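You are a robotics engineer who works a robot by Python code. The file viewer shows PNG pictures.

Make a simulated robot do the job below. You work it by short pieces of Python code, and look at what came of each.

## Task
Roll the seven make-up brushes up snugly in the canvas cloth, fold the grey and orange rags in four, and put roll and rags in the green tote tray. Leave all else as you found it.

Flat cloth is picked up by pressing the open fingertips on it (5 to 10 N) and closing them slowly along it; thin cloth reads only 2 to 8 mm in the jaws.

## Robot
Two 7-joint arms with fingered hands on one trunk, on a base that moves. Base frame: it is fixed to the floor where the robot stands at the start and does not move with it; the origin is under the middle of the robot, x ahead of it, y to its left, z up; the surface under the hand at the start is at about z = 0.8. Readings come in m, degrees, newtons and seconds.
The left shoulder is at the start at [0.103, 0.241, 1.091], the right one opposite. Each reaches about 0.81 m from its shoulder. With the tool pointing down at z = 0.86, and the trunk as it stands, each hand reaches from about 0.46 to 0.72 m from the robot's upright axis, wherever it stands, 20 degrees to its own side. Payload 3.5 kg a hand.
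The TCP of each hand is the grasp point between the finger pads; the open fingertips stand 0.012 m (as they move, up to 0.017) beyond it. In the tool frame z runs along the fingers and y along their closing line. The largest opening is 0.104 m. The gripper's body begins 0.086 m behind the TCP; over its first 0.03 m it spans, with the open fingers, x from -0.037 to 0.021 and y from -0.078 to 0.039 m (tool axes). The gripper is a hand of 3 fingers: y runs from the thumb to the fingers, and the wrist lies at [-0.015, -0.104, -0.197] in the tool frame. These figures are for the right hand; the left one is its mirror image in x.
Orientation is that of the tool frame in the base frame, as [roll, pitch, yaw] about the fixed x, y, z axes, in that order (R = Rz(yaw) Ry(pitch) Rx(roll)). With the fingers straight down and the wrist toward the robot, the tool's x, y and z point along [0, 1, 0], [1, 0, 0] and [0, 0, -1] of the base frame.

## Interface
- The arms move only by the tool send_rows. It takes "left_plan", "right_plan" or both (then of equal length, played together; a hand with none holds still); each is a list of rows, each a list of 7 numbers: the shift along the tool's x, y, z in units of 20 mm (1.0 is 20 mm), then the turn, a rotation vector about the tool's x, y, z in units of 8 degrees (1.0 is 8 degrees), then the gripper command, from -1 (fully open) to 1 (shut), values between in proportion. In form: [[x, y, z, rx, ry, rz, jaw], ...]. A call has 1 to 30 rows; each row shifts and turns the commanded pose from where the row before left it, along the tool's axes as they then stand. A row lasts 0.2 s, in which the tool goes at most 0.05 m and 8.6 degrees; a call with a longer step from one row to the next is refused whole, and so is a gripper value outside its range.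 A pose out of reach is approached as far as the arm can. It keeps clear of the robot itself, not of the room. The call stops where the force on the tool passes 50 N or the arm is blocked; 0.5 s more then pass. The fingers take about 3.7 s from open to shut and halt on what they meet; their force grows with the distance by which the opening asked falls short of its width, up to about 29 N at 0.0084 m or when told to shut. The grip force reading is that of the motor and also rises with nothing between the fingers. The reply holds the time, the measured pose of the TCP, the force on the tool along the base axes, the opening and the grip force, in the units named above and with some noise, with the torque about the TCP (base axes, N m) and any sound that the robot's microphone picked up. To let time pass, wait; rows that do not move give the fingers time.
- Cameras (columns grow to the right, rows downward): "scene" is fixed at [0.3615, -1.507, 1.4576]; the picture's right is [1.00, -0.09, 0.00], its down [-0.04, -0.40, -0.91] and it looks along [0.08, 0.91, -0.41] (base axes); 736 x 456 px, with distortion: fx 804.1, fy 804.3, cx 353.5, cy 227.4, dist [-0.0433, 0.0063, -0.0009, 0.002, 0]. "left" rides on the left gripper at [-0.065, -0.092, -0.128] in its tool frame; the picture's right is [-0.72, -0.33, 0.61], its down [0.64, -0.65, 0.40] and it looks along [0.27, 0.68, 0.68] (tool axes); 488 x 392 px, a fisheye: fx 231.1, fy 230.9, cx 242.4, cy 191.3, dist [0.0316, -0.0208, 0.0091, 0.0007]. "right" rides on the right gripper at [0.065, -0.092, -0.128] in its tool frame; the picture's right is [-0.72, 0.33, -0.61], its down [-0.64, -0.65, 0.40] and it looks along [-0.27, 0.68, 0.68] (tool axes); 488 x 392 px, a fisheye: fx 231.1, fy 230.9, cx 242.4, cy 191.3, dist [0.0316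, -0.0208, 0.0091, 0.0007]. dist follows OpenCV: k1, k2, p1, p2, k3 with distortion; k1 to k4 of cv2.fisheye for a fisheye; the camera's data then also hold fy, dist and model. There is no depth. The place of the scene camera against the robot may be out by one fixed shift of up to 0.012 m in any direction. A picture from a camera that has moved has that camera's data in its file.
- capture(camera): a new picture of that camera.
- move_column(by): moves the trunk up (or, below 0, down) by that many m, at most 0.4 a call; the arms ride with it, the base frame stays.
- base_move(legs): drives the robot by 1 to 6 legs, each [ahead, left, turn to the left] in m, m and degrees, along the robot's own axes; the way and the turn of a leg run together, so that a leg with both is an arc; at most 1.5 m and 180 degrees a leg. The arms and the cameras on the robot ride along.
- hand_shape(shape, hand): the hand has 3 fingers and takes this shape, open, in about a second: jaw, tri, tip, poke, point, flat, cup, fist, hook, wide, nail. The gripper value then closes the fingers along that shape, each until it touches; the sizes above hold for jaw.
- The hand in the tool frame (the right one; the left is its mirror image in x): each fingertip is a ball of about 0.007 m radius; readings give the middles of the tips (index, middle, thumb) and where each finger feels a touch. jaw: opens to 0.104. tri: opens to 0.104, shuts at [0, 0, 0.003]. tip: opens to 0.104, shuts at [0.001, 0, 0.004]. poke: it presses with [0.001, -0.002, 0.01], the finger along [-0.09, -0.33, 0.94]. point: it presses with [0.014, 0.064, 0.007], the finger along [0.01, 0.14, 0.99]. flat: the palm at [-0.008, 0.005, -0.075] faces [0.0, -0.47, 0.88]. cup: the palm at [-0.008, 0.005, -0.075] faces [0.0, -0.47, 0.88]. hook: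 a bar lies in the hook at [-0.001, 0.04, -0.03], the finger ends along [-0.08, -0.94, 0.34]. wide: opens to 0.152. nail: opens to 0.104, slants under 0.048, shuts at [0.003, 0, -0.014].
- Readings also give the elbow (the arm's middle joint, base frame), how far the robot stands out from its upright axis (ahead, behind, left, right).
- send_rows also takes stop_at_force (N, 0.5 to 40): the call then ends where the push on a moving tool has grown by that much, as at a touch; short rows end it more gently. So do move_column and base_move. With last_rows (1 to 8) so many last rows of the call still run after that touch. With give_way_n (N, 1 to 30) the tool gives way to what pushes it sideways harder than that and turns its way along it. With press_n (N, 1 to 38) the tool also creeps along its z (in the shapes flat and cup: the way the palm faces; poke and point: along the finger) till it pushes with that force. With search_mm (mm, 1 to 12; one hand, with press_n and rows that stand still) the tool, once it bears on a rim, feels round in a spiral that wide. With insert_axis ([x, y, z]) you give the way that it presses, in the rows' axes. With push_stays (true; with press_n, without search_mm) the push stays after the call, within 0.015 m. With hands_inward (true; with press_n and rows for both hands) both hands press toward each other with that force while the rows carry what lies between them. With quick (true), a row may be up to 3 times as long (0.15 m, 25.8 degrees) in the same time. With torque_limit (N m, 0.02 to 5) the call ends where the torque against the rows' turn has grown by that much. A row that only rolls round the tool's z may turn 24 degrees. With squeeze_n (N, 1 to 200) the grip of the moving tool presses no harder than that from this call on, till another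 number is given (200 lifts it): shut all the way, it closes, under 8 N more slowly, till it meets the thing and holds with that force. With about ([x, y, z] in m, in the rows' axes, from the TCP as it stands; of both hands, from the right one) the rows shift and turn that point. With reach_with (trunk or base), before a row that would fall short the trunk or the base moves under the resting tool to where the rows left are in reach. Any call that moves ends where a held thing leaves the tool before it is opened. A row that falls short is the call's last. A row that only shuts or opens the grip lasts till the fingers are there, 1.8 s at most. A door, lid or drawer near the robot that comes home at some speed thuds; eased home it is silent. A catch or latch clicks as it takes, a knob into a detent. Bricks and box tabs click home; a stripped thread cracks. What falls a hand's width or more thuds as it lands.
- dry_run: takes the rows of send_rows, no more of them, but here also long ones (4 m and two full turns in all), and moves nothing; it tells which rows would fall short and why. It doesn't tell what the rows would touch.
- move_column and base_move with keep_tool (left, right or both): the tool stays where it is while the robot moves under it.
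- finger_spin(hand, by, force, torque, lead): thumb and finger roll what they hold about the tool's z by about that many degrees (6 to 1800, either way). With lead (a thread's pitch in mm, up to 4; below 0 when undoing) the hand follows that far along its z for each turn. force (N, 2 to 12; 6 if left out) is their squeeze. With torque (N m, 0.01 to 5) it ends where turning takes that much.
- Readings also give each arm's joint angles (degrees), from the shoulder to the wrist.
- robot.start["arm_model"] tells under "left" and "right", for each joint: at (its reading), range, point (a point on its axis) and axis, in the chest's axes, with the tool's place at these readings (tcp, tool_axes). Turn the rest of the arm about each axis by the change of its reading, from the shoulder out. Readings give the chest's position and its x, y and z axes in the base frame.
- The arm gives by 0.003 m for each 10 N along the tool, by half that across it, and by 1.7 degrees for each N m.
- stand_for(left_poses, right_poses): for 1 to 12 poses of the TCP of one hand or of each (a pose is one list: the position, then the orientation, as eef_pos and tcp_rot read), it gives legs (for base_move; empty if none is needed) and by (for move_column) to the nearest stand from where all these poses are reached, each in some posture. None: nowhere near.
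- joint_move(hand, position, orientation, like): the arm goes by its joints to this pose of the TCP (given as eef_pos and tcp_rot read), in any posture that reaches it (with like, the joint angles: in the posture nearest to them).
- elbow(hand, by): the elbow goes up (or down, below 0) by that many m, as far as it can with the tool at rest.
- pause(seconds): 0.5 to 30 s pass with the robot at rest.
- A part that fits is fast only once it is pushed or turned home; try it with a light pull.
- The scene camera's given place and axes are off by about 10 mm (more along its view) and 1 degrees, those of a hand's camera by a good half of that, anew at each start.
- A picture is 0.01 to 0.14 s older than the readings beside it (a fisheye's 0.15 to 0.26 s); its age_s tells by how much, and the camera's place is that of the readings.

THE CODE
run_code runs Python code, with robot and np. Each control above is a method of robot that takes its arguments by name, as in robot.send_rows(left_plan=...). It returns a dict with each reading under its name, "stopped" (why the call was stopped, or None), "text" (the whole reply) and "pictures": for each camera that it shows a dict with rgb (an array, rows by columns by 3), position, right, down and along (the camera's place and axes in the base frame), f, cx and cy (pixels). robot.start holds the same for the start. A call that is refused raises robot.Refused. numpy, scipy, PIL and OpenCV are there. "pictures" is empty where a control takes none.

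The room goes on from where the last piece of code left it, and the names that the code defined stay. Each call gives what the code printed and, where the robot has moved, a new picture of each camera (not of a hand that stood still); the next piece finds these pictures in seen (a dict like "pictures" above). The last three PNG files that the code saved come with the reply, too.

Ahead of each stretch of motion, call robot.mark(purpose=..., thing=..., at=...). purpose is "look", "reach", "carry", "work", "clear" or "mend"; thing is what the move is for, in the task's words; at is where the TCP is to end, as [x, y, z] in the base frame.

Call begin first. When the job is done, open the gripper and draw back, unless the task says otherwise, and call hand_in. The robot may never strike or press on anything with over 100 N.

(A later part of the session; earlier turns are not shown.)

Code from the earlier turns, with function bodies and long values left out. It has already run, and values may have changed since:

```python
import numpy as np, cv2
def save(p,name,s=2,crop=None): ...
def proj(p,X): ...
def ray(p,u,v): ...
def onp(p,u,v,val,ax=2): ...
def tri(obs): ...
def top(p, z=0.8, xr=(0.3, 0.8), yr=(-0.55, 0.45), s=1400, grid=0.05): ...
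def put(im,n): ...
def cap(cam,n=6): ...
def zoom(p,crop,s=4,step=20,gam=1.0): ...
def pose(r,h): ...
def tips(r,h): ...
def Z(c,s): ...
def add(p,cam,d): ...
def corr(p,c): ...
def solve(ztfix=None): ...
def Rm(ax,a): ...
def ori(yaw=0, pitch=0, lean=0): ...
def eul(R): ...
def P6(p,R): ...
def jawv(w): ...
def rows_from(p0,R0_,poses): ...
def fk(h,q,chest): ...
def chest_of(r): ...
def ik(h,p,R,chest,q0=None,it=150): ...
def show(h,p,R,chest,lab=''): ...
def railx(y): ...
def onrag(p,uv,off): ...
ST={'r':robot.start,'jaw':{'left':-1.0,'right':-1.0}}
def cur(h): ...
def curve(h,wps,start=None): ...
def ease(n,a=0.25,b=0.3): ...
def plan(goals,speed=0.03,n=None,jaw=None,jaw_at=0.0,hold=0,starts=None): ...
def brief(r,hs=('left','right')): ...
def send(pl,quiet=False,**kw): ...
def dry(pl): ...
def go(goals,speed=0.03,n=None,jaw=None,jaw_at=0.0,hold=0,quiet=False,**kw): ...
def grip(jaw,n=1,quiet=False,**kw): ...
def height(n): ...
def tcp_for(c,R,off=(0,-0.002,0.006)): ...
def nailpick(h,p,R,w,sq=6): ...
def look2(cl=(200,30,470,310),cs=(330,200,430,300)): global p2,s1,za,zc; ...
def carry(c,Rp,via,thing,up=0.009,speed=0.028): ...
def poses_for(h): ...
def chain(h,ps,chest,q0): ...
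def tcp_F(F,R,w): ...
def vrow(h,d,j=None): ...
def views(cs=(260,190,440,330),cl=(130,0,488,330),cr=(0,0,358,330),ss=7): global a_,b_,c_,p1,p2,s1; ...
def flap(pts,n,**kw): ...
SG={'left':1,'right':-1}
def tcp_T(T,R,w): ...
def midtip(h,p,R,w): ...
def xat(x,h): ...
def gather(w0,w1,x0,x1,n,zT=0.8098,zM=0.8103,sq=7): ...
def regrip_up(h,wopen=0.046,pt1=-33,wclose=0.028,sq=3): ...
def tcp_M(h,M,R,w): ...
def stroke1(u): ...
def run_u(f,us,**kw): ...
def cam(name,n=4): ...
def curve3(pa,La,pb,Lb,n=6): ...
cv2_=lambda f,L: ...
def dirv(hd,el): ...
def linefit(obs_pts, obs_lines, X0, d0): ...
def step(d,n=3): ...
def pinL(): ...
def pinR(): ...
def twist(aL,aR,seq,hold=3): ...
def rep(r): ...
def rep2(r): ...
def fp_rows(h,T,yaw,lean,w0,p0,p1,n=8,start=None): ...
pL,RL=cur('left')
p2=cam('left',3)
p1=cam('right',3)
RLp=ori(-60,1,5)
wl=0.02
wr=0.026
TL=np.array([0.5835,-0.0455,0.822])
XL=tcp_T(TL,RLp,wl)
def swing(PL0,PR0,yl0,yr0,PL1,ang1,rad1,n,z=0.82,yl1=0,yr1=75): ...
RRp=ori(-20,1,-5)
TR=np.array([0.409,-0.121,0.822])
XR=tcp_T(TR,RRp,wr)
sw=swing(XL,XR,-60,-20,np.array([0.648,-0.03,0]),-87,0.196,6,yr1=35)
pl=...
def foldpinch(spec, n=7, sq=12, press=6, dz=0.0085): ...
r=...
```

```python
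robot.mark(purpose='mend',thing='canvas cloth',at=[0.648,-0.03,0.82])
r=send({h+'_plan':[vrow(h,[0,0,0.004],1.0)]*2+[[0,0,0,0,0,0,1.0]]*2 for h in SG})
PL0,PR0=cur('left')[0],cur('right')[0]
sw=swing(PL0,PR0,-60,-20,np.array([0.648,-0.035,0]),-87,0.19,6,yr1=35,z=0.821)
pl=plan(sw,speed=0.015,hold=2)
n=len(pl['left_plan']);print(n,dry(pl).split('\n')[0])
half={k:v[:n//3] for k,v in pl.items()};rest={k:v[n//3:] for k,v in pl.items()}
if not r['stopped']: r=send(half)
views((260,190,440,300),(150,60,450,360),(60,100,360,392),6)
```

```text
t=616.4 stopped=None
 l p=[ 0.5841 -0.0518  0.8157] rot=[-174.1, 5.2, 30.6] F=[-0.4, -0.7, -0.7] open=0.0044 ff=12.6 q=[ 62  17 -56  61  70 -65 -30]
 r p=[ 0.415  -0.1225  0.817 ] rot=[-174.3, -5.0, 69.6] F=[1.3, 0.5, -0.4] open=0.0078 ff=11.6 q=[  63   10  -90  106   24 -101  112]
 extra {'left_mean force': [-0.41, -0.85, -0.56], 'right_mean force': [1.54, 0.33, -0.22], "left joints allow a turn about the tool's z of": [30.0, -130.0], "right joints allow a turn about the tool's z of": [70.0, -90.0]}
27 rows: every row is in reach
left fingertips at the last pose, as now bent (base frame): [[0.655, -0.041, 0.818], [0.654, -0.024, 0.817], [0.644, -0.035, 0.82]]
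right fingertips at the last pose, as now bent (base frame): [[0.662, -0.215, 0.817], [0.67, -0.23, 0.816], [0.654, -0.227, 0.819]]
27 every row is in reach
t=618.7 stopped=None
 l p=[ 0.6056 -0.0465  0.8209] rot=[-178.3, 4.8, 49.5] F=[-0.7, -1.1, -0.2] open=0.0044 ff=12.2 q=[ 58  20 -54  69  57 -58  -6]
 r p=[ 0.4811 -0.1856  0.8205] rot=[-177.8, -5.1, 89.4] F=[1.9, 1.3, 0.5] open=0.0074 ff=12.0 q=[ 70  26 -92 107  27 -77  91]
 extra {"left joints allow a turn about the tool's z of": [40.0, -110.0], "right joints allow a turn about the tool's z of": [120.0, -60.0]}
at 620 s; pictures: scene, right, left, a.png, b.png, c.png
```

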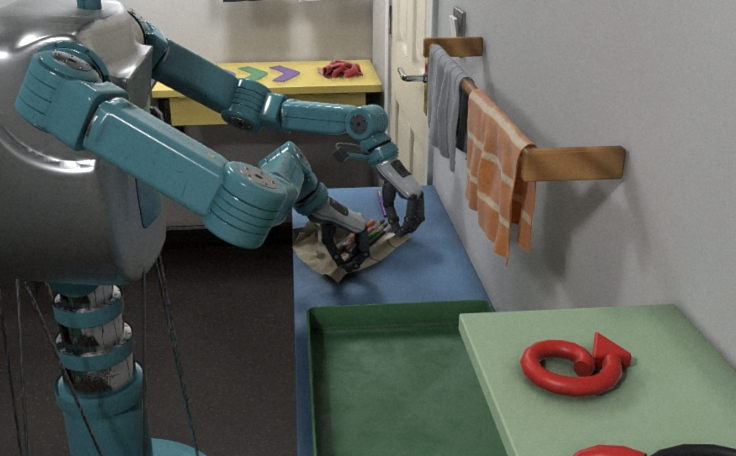

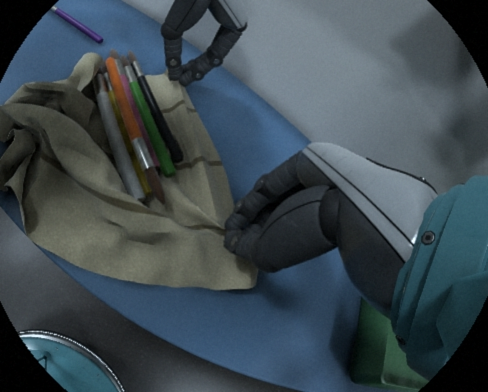

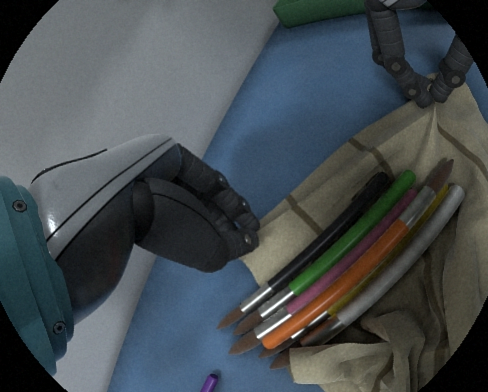

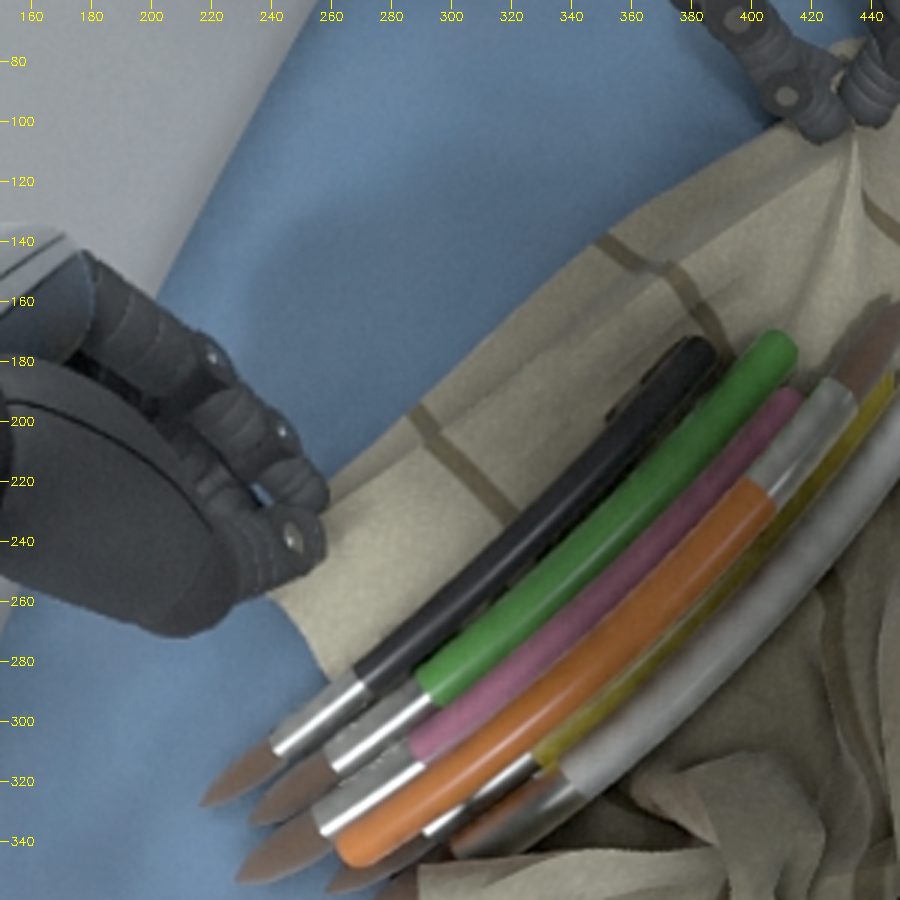

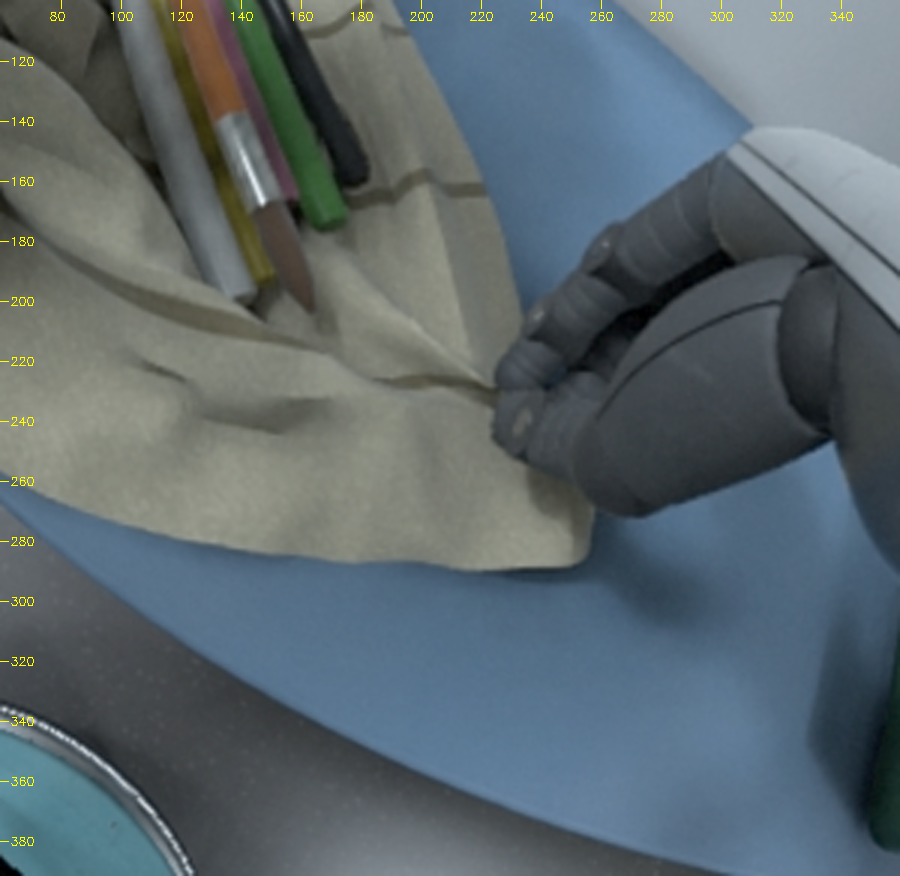

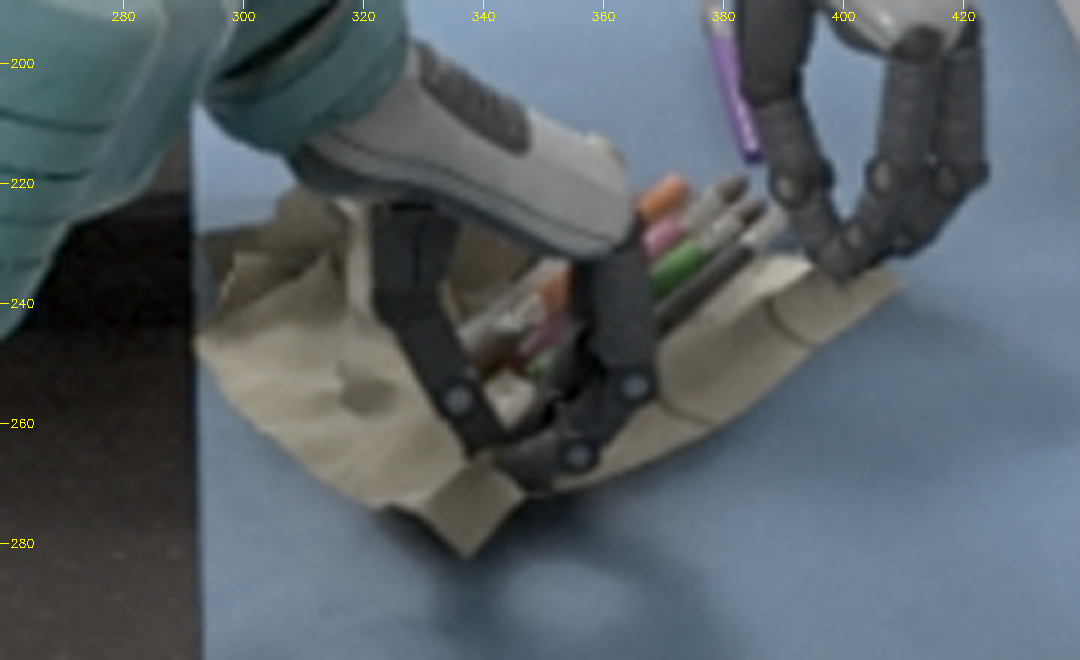

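```python
r=send(rest)
views((280,190,460,320),(150,60,488,392),(0,100,360,392),6)
put(np.hstack([top(p2,0.806,(0.38,0.72),(-0.32,0.10),1800),top(p1,0.806,(0.38,0.72),(-0.32,0.10),1800)]),'a.png')
```

```text
t=626.1 stopped=None
 l p=[ 0.6485 -0.0355  0.8211] rot=[-178.1, 5.1, 89.9] F=[0.4, -3.1, 0.0] open=0.0041 ff=11.9 q=[ 58  13 -51  66  25 -64  42]
 r p=[ 0.6572 -0.2247  0.8199] rot=[-177.6, -5.3, 124.5] F=[0.7, 2.5, 0.0] open=0.0074 ff=12.4 q=[ 78  15 -88  47  86 -41  -4]
 extra {'left_mean force': [0.23, -3.0, -0.17], 'right_mean force': [0.68, 2.15, 0.12], "left joints allow a turn about the tool's z of": [60.0, -60.0], "right joints allow a turn about the tool's z of": [0.0, 0.0]}
at 627 s; pictures: scene, right, left, b.png, c.png, a.png
```

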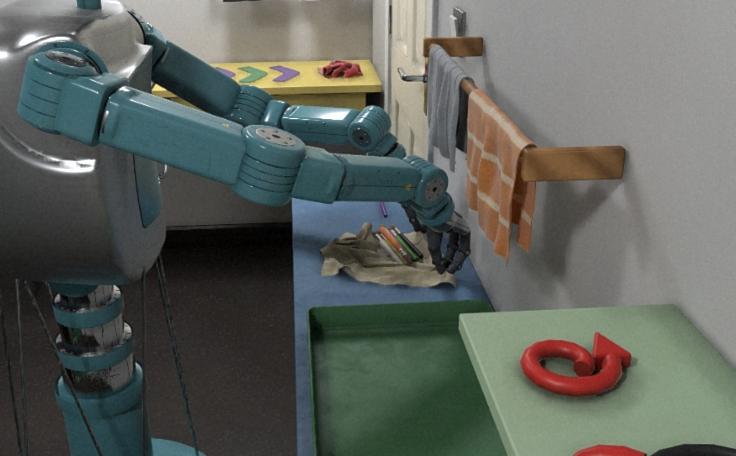

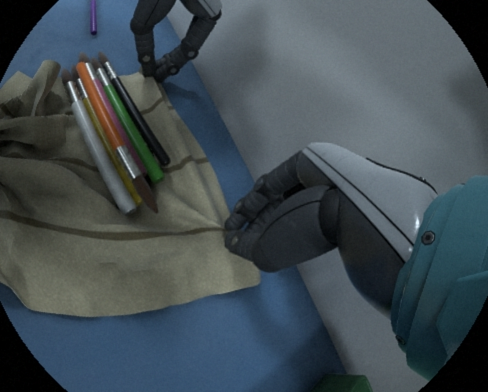

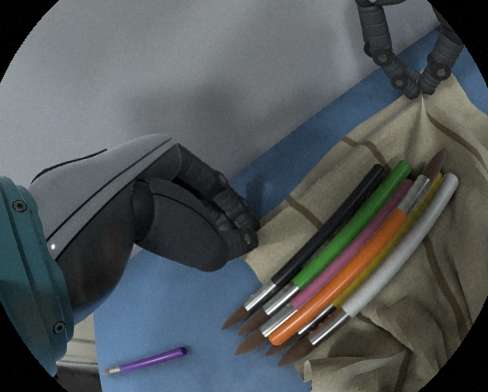

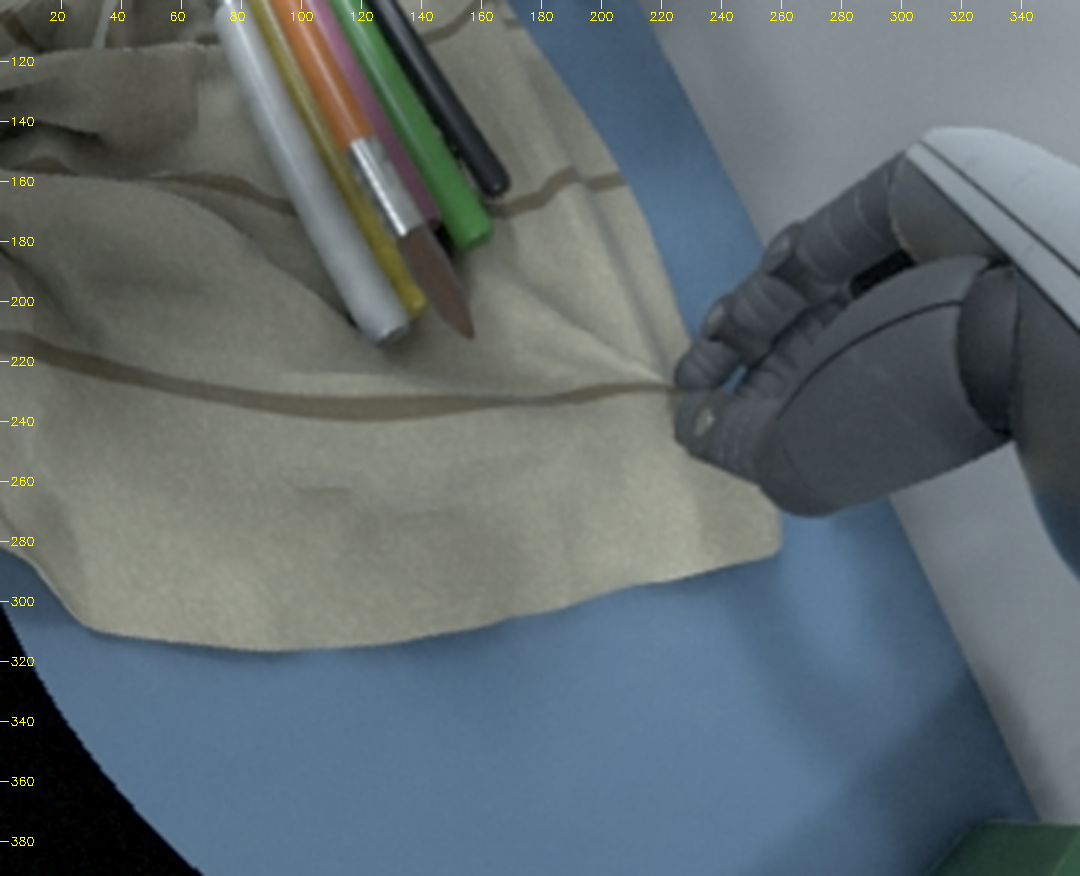

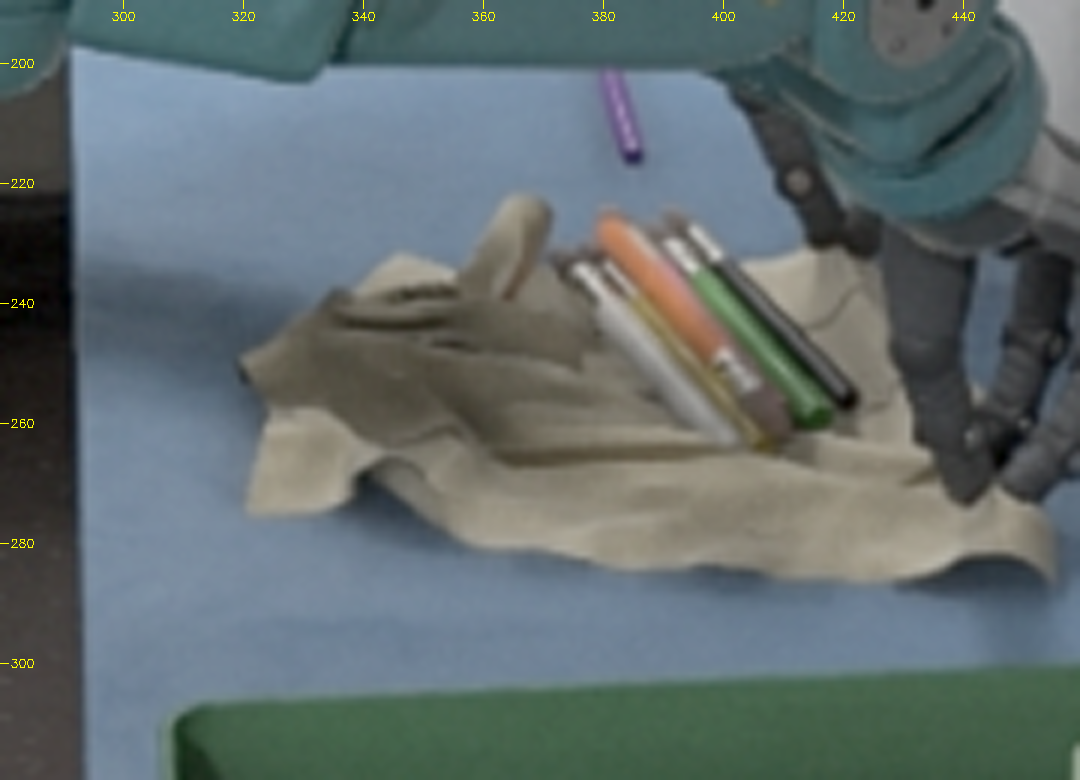

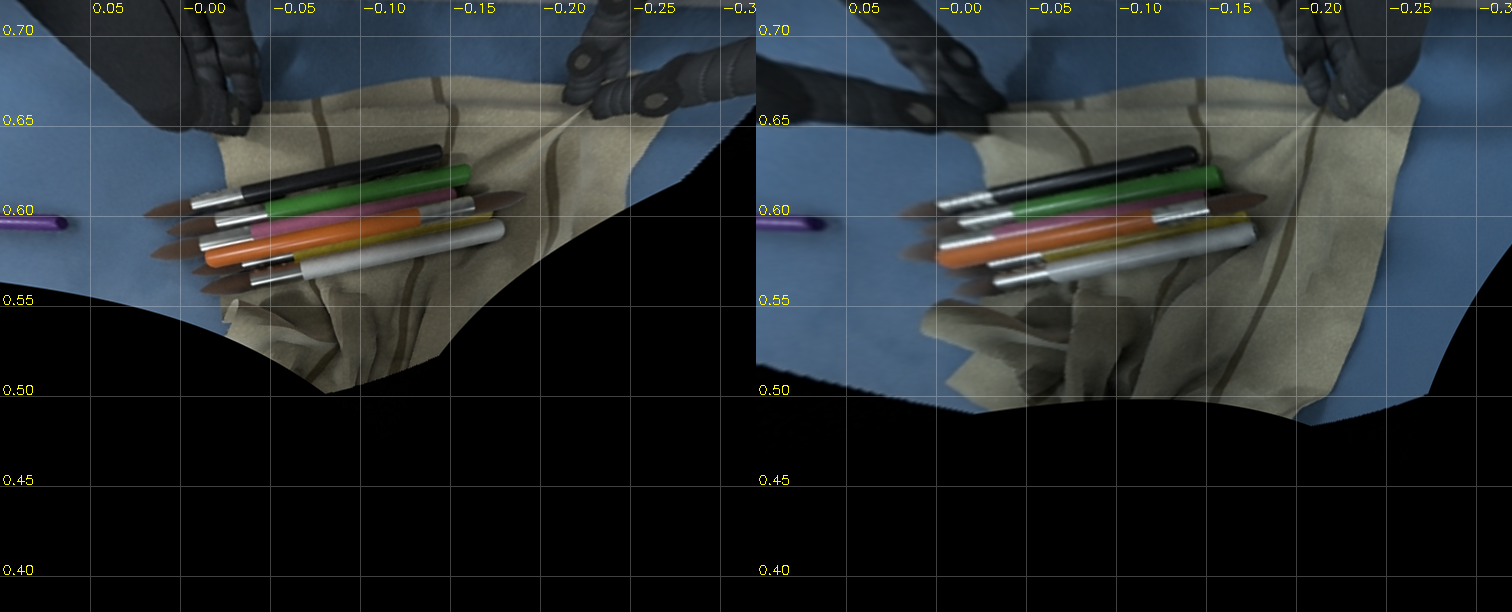

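```python
robot.mark(purpose='clear',thing='canvas cloth',at=[0.47,0.0,0.91])
r=grip({'left':jawv(0.026),'right':jawv(0.026)},n=1,quiet=True)
pL,RL=cur('left');pR,RR=cur('right')
pl=plan({'left':[(pL+[-0.003,0,0.04],RL),(np.array([0.56,-0.01,0.895]),ori(0,0,8)),(np.array([0.49,0.0,0.90]),ori(0,0,8))],'right':[(pR+[-0.003,0,0.04],RR),(np.array([0.56,-0.22,0.895]),ori(10,0,-8)),(np.array([0.48,-0.215,0.90]),ori(0,0,-8))]},speed=0.035,hold=1)
print(dry(pl).split('\n')[0])
r=send(pl)
views((280,190,460,320),(230,60,488,392),(0,120,300,392),6)
put(np.hstack([top(p2,0.806,(0.38,0.72),(-0.30,0.08),2000),top(p1,0.806,(0.38,0.72),(-0.30,0.08),2000)]),'c.png')
```

```text
12 rows: every row is in reach
left fingertips at the last pose, as now bent (base frame): [[0.51, -0.007, 0.897], [0.51, 0.01, 0.894], [0.469, -0.001, 0.897]]
right fingertips at the last pose, as now bent (base frame): [[0.5, -0.209, 0.896], [0.5, -0.226, 0.894], [0.459, -0.215, 0.896]]
every row is in reach
t=630.9 stopped=None
 l p=[ 0.4902 -0.0006  0.9001] rot=[179.9, 7.6, 90.2] F=[0.1, 0.6, 0.0] open=0.0252 ff=0.0 q=[ 44  36 -47 122  26 -88  60]
 r p=[ 0.4802 -0.2153  0.8995] rot=[179.5, -8.2, 90.5] F=[1.9, 0.3, 1.2] open=0.0244 ff=0.0 q=[ 83  36 -95 120  35 -77  95]
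 extra {"left joints allow a turn about the tool's z of": [220.0, -40.0], "right joints allow a turn about the tool's z of": [100.0, -60.0]}
at 631 s; pictures: scene, right, left, a.png, b.png, c.png
```

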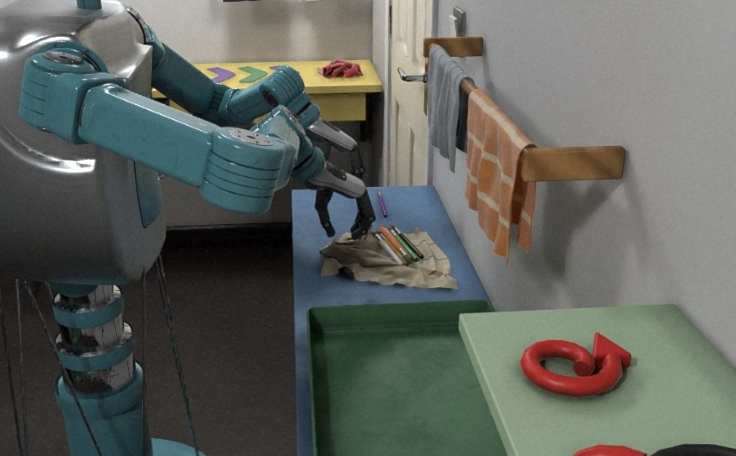

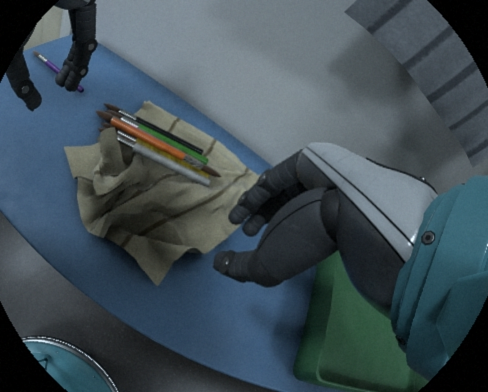

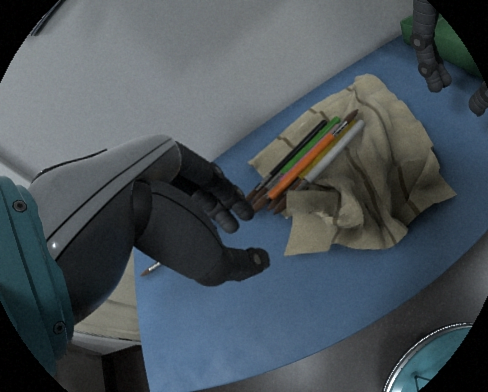

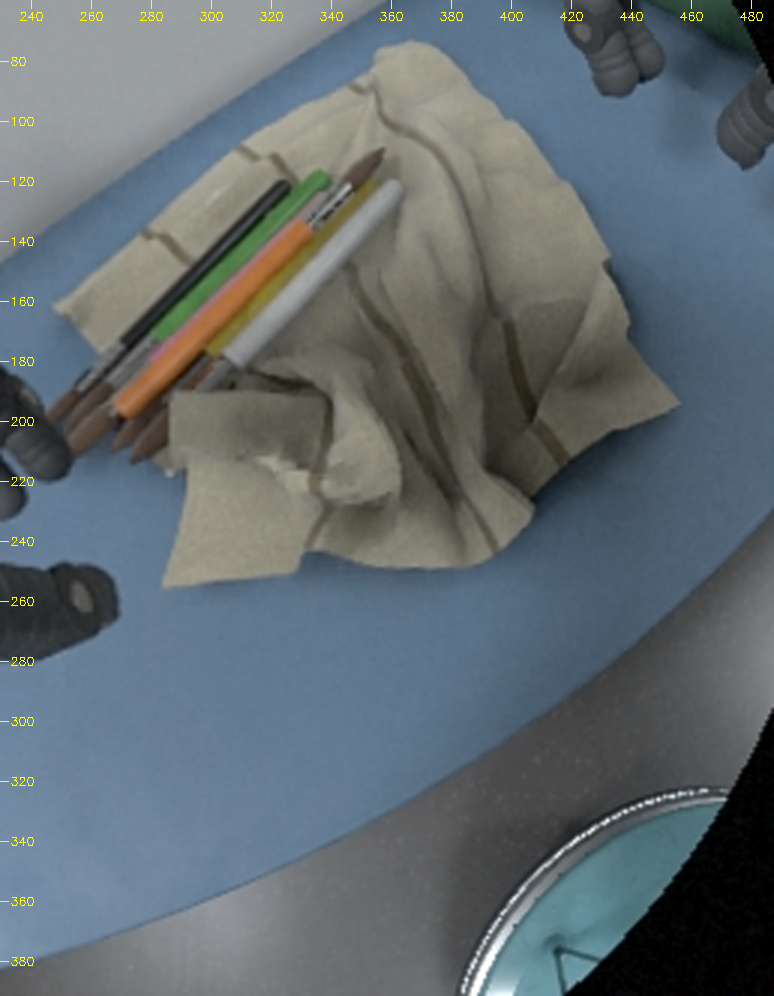

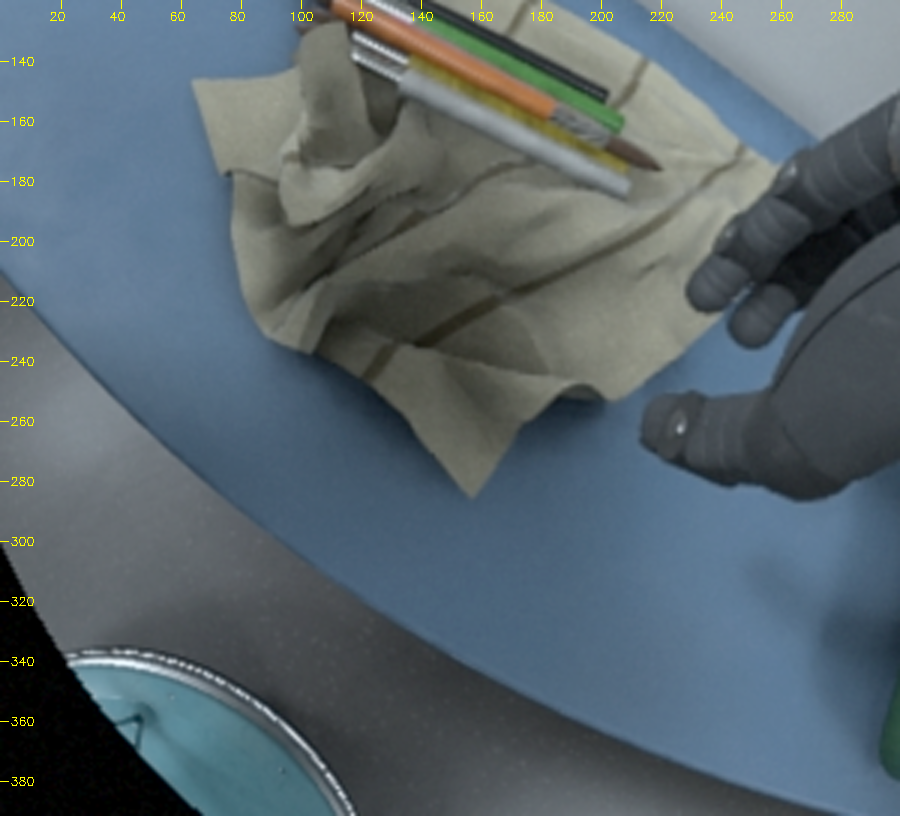

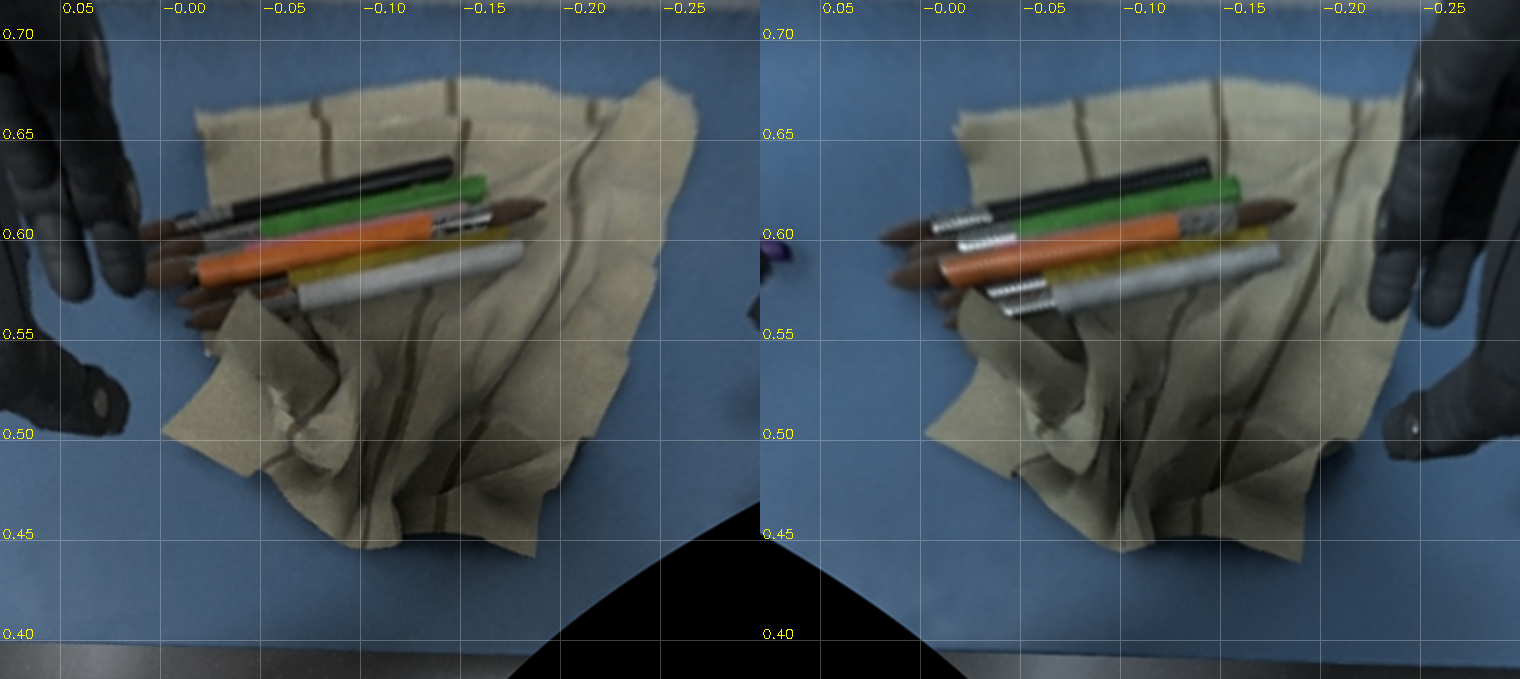

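```python
RLp=ori(-30,4,3);RRp=ori(-5,4,-3)
XL=np.array([0.507,-0.021,0.8165]);XR=np.array([0.459,-0.174,0.8165])
robot.mark(purpose='mend',thing='canvas cloth',at=[0.413,-0.033,0.813])
pl=plan({'left':[(XL+[-0.003,0.005,0.03],RLp),(XL,RLp)],'right':[(XR+[0,-0.005,0.03],RRp),(XR,RRp)]},speed=0.02,jaw={'left':jawv(0.004),'right':jawv(0.004)},hold=1)
r=send(pl,quiet=True)
r=send({h+'_plan':[[0,0,0,0,0,0,ST['jaw'][h]]]*4 for h in SG},press_n=5)
zl,zr=cur('left')[0][2],cur('right')[0][2]
pl=plan({'left':[(np.array([0.46,-0.02,zl]),ori(-15,4,3)),(np.array([0.413,-0.031,zl]),ori(0,4,3))],'right':[(np.array([0.435,-0.215,zr]),ori(0,4,-3)),(np.array([0.413,-0.25,zr]),ori(0,4,-3))]},speed=0.01)
print(dry(pl).split('\n')[0])
if not r['stopped']: r=send(pl,press_n=5)
views((280,190,460,320),(200,20,488,392),(0,60,330,392),6)
put(np.hstack([top(p2,0.806,(0.36,0.72),(-0.30,0.08),2000),top(p1,0.806,(0.36,0.72),(-0.30,0.08),2000)]),'a.png')
```

```text
t=634.9 stopped=None
 l p=[ 0.5067 -0.0217  0.8124] rot=[-176.4, 3.0, 60.1] F=[1.0, 0.4, 4.6] open=0.0033 ff=0.0 q=[ 45  34 -54 102  39 -65  24]
 r p=[ 0.4588 -0.174   0.8126] rot=[-175.7, -3.0, 84.4] F=[1.7, -0.7, 3.6] open=0.0044 ff=0.1 q=[ 74  21 -99 107  30 -82 102]
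 extra {'left_mean force': [0.5, -0.46, 3.05], 'right_mean force': [1.62, -0.26, 1.62], "left joints allow a turn about the tool's z of": [110.0, -90.0], "right joints allow a turn about the tool's z of": [100.0, -70.0]}
18 rows: every row is in reach
left fingertips at the last pose, as now bent (base frame): [[0.42, -0.037, 0.807], [0.42, -0.02, 0.807], [0.402, -0.031, 0.809]]
right fingertips at the last pose, as now bent (base frame): [[0.421, -0.244, 0.808], [0.42, -0.261, 0.808], [0.402, -0.25, 0.81]]
every row is in reach
t=638.7 stopped=None
 l p=[ 0.4135 -0.0302  0.8131] rot=[-175.7, 2.8, 90.1] F=[1.5, 0.5, 4.1] open=0.0030 ff=0.2 q=[ 30  30 -54 124  10 -91  61]
 r p=[ 0.4134 -0.2485  0.8129] rot=[-176.1, -3.0, 89.8] F=[2.7, 0.6, 5.8] open=0.0044 ff=0.0 q=[  73   38 -102  124   24  -79   99]
 extra {"left joints allow a turn about the tool's z of": [240.0, -50.0], "right joints allow a turn about the tool's z of": [90.0, -70.0]}
at 640 s; pictures: scene, right, left, b.png, c.png, a.png
```

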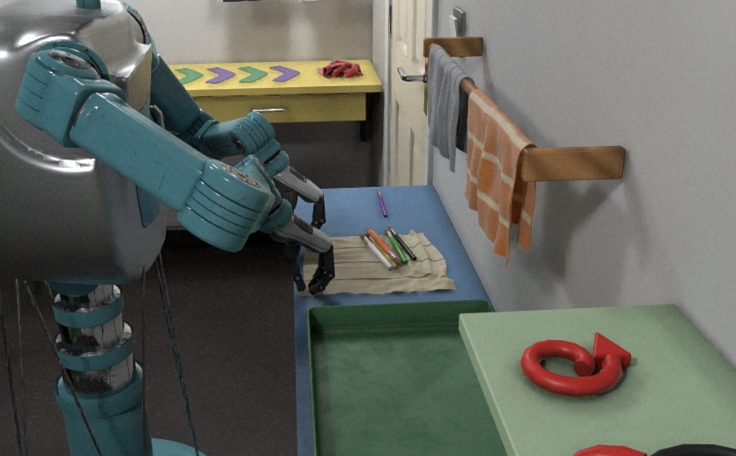

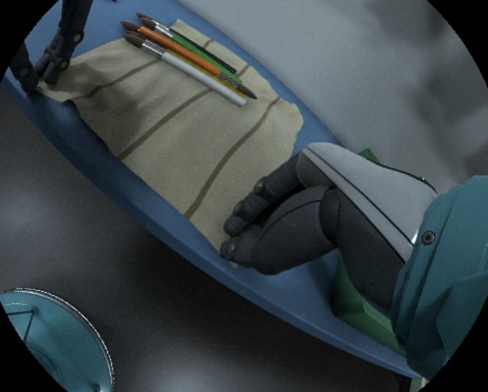

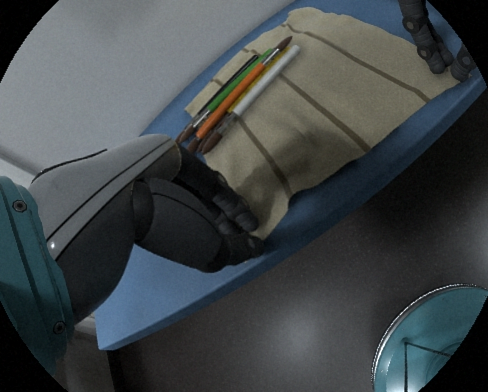

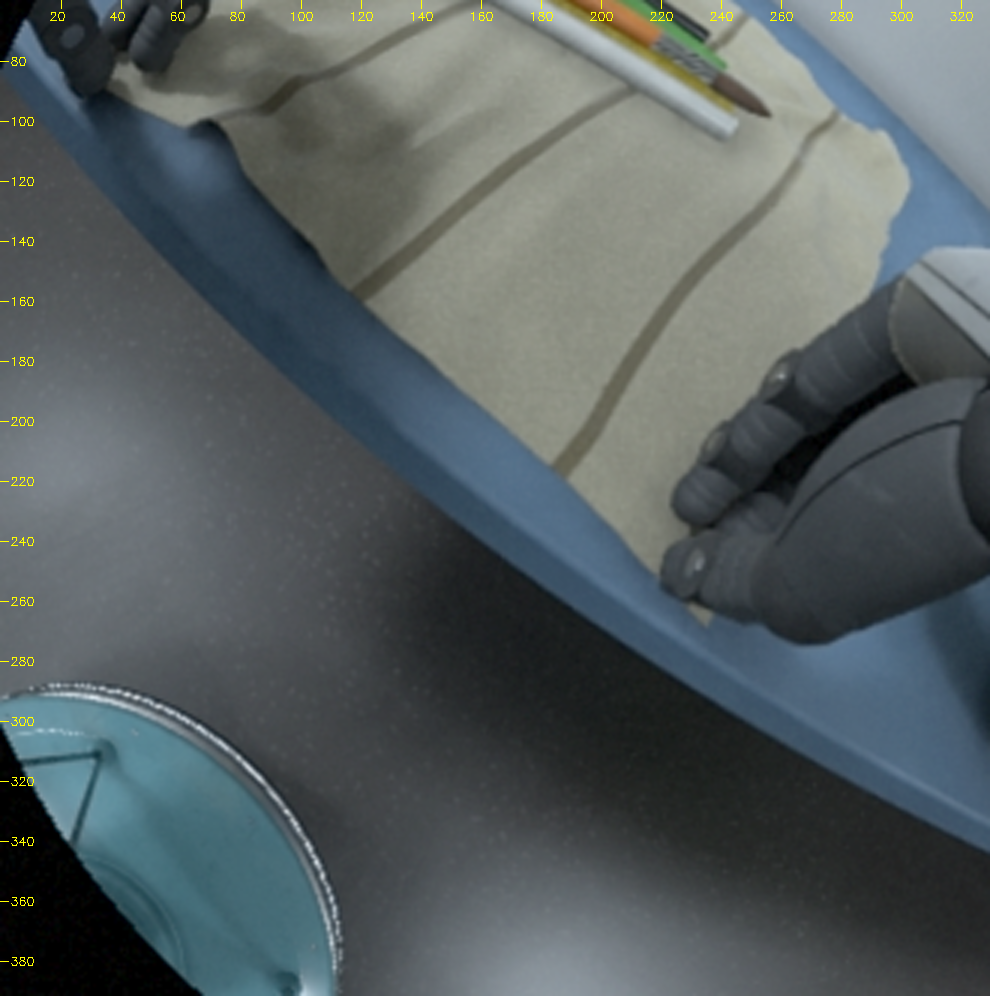

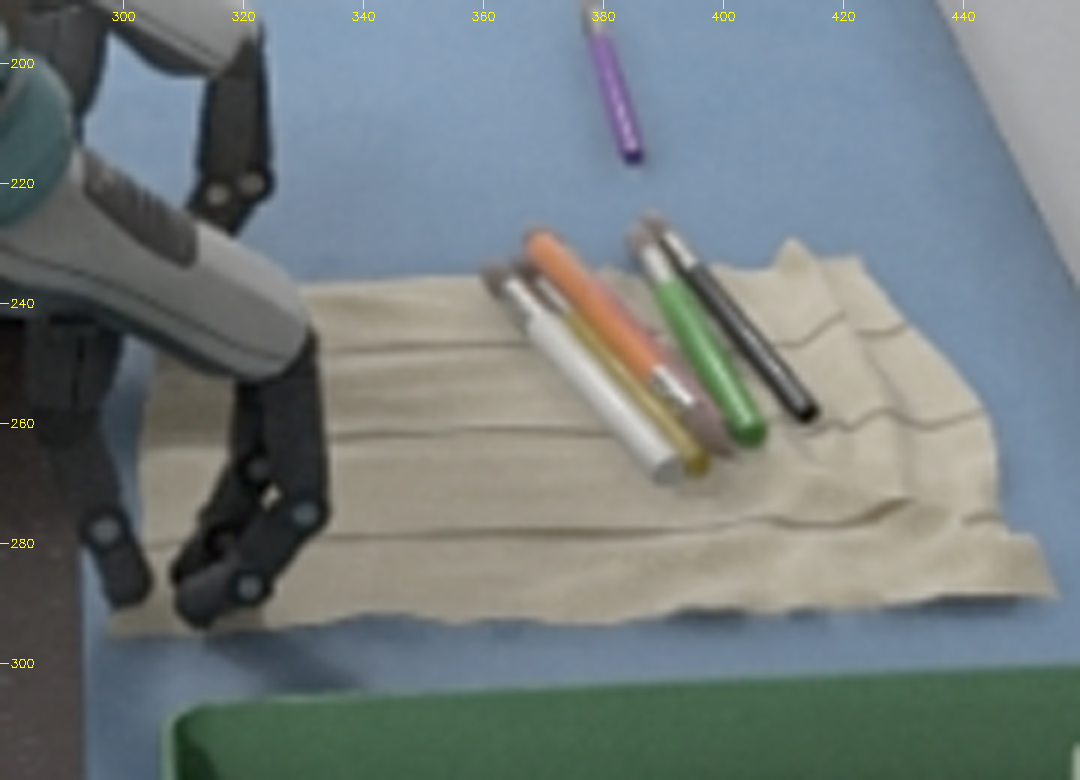

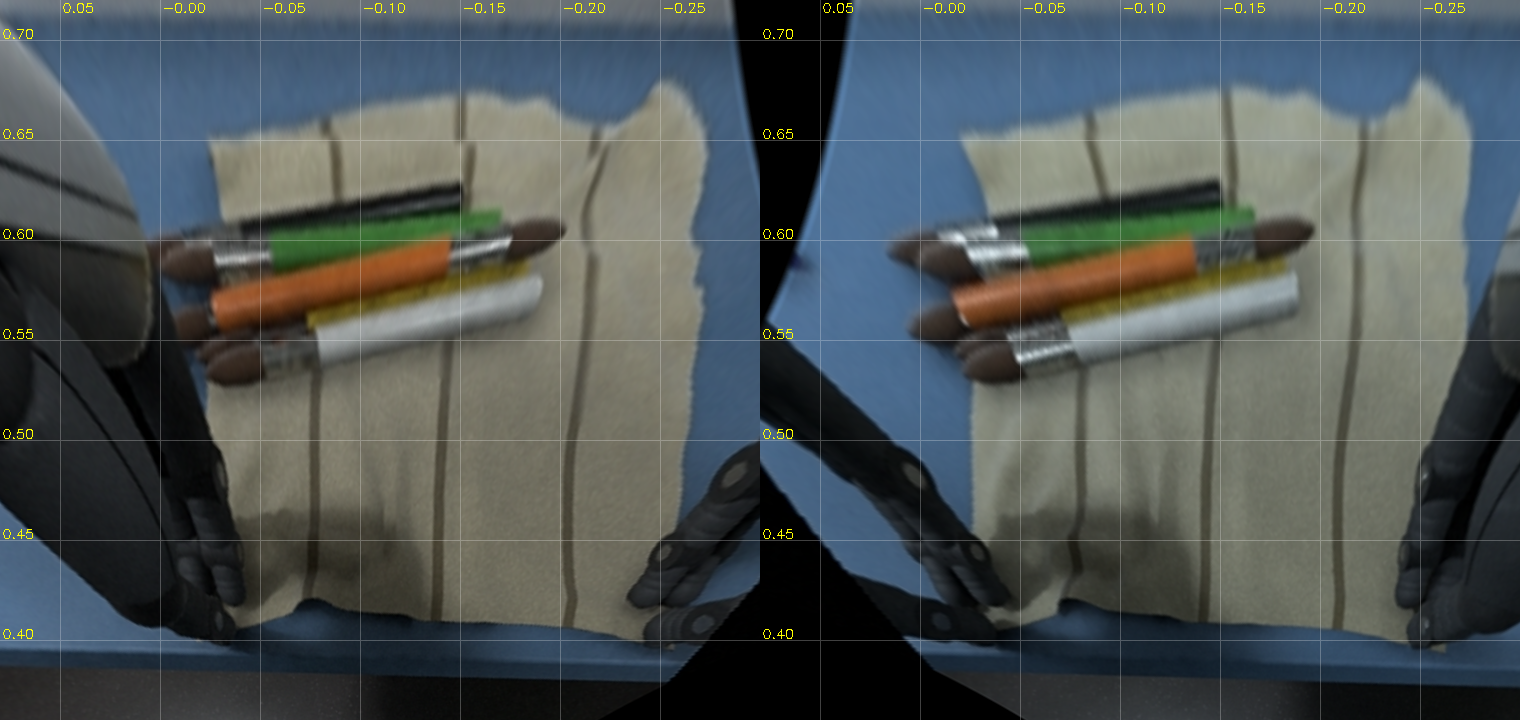

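```python
pL,RL=cur('left');pR,RR=cur('right')
robot.mark(purpose='mend',thing='make-up brushes',at=[0.51,0.05,0.80])
pl=plan({'left':[(pL+[0,0.003,0.035],RL),(np.array([0.48,0.05,0.875]),ori(8,-14,0))],'right':[(pR+[0,0,0.035],RR),(np.array([0.50,-0.24,0.90]),ori(0,0,-8))]},speed=0.03)
r=send(pl,quiet=True)
r=robot.hand_shape(shape='flat',hand='left');ST['r']={**ST['r'],**r};ST['jaw']['left']=-1
r=ST['r'];print(r['left_fingertips']);brief(r)
views((260,150,460,320),(0,0,488,392),(0,60,330,392),5)
```

```text
[[-0.0106, 0.0913, -0.0216], [0.0111, 0.1003, -0.0126], [-0.0449, 0.0532, -0.046]]
t=642.5 stopped=None
 l p=[0.4785 0.0492 0.8731] rot=[165.9, 0.4, 98.1] F=[0.8, 0.7, 1.1] open=0.0958 ff=0.0 q=[ 30  40 -49 129  -2 -87  65]
 r p=[ 0.4993 -0.241   0.898 ] rot=[179.9, -7.8, 90.0] F=[1.2, -0.2, 0.7] open=0.0041 ff=0.0 q=[ 82  40 -93 118  36 -73  90]
 extra {"left joints allow a turn about the tool's z of": [270.0, -70.0], "right joints allow a turn about the tool's z of": [110.0, -50.0]}
at 642 s; pictures: scene, right, left, a.png, b.png, c.png
```

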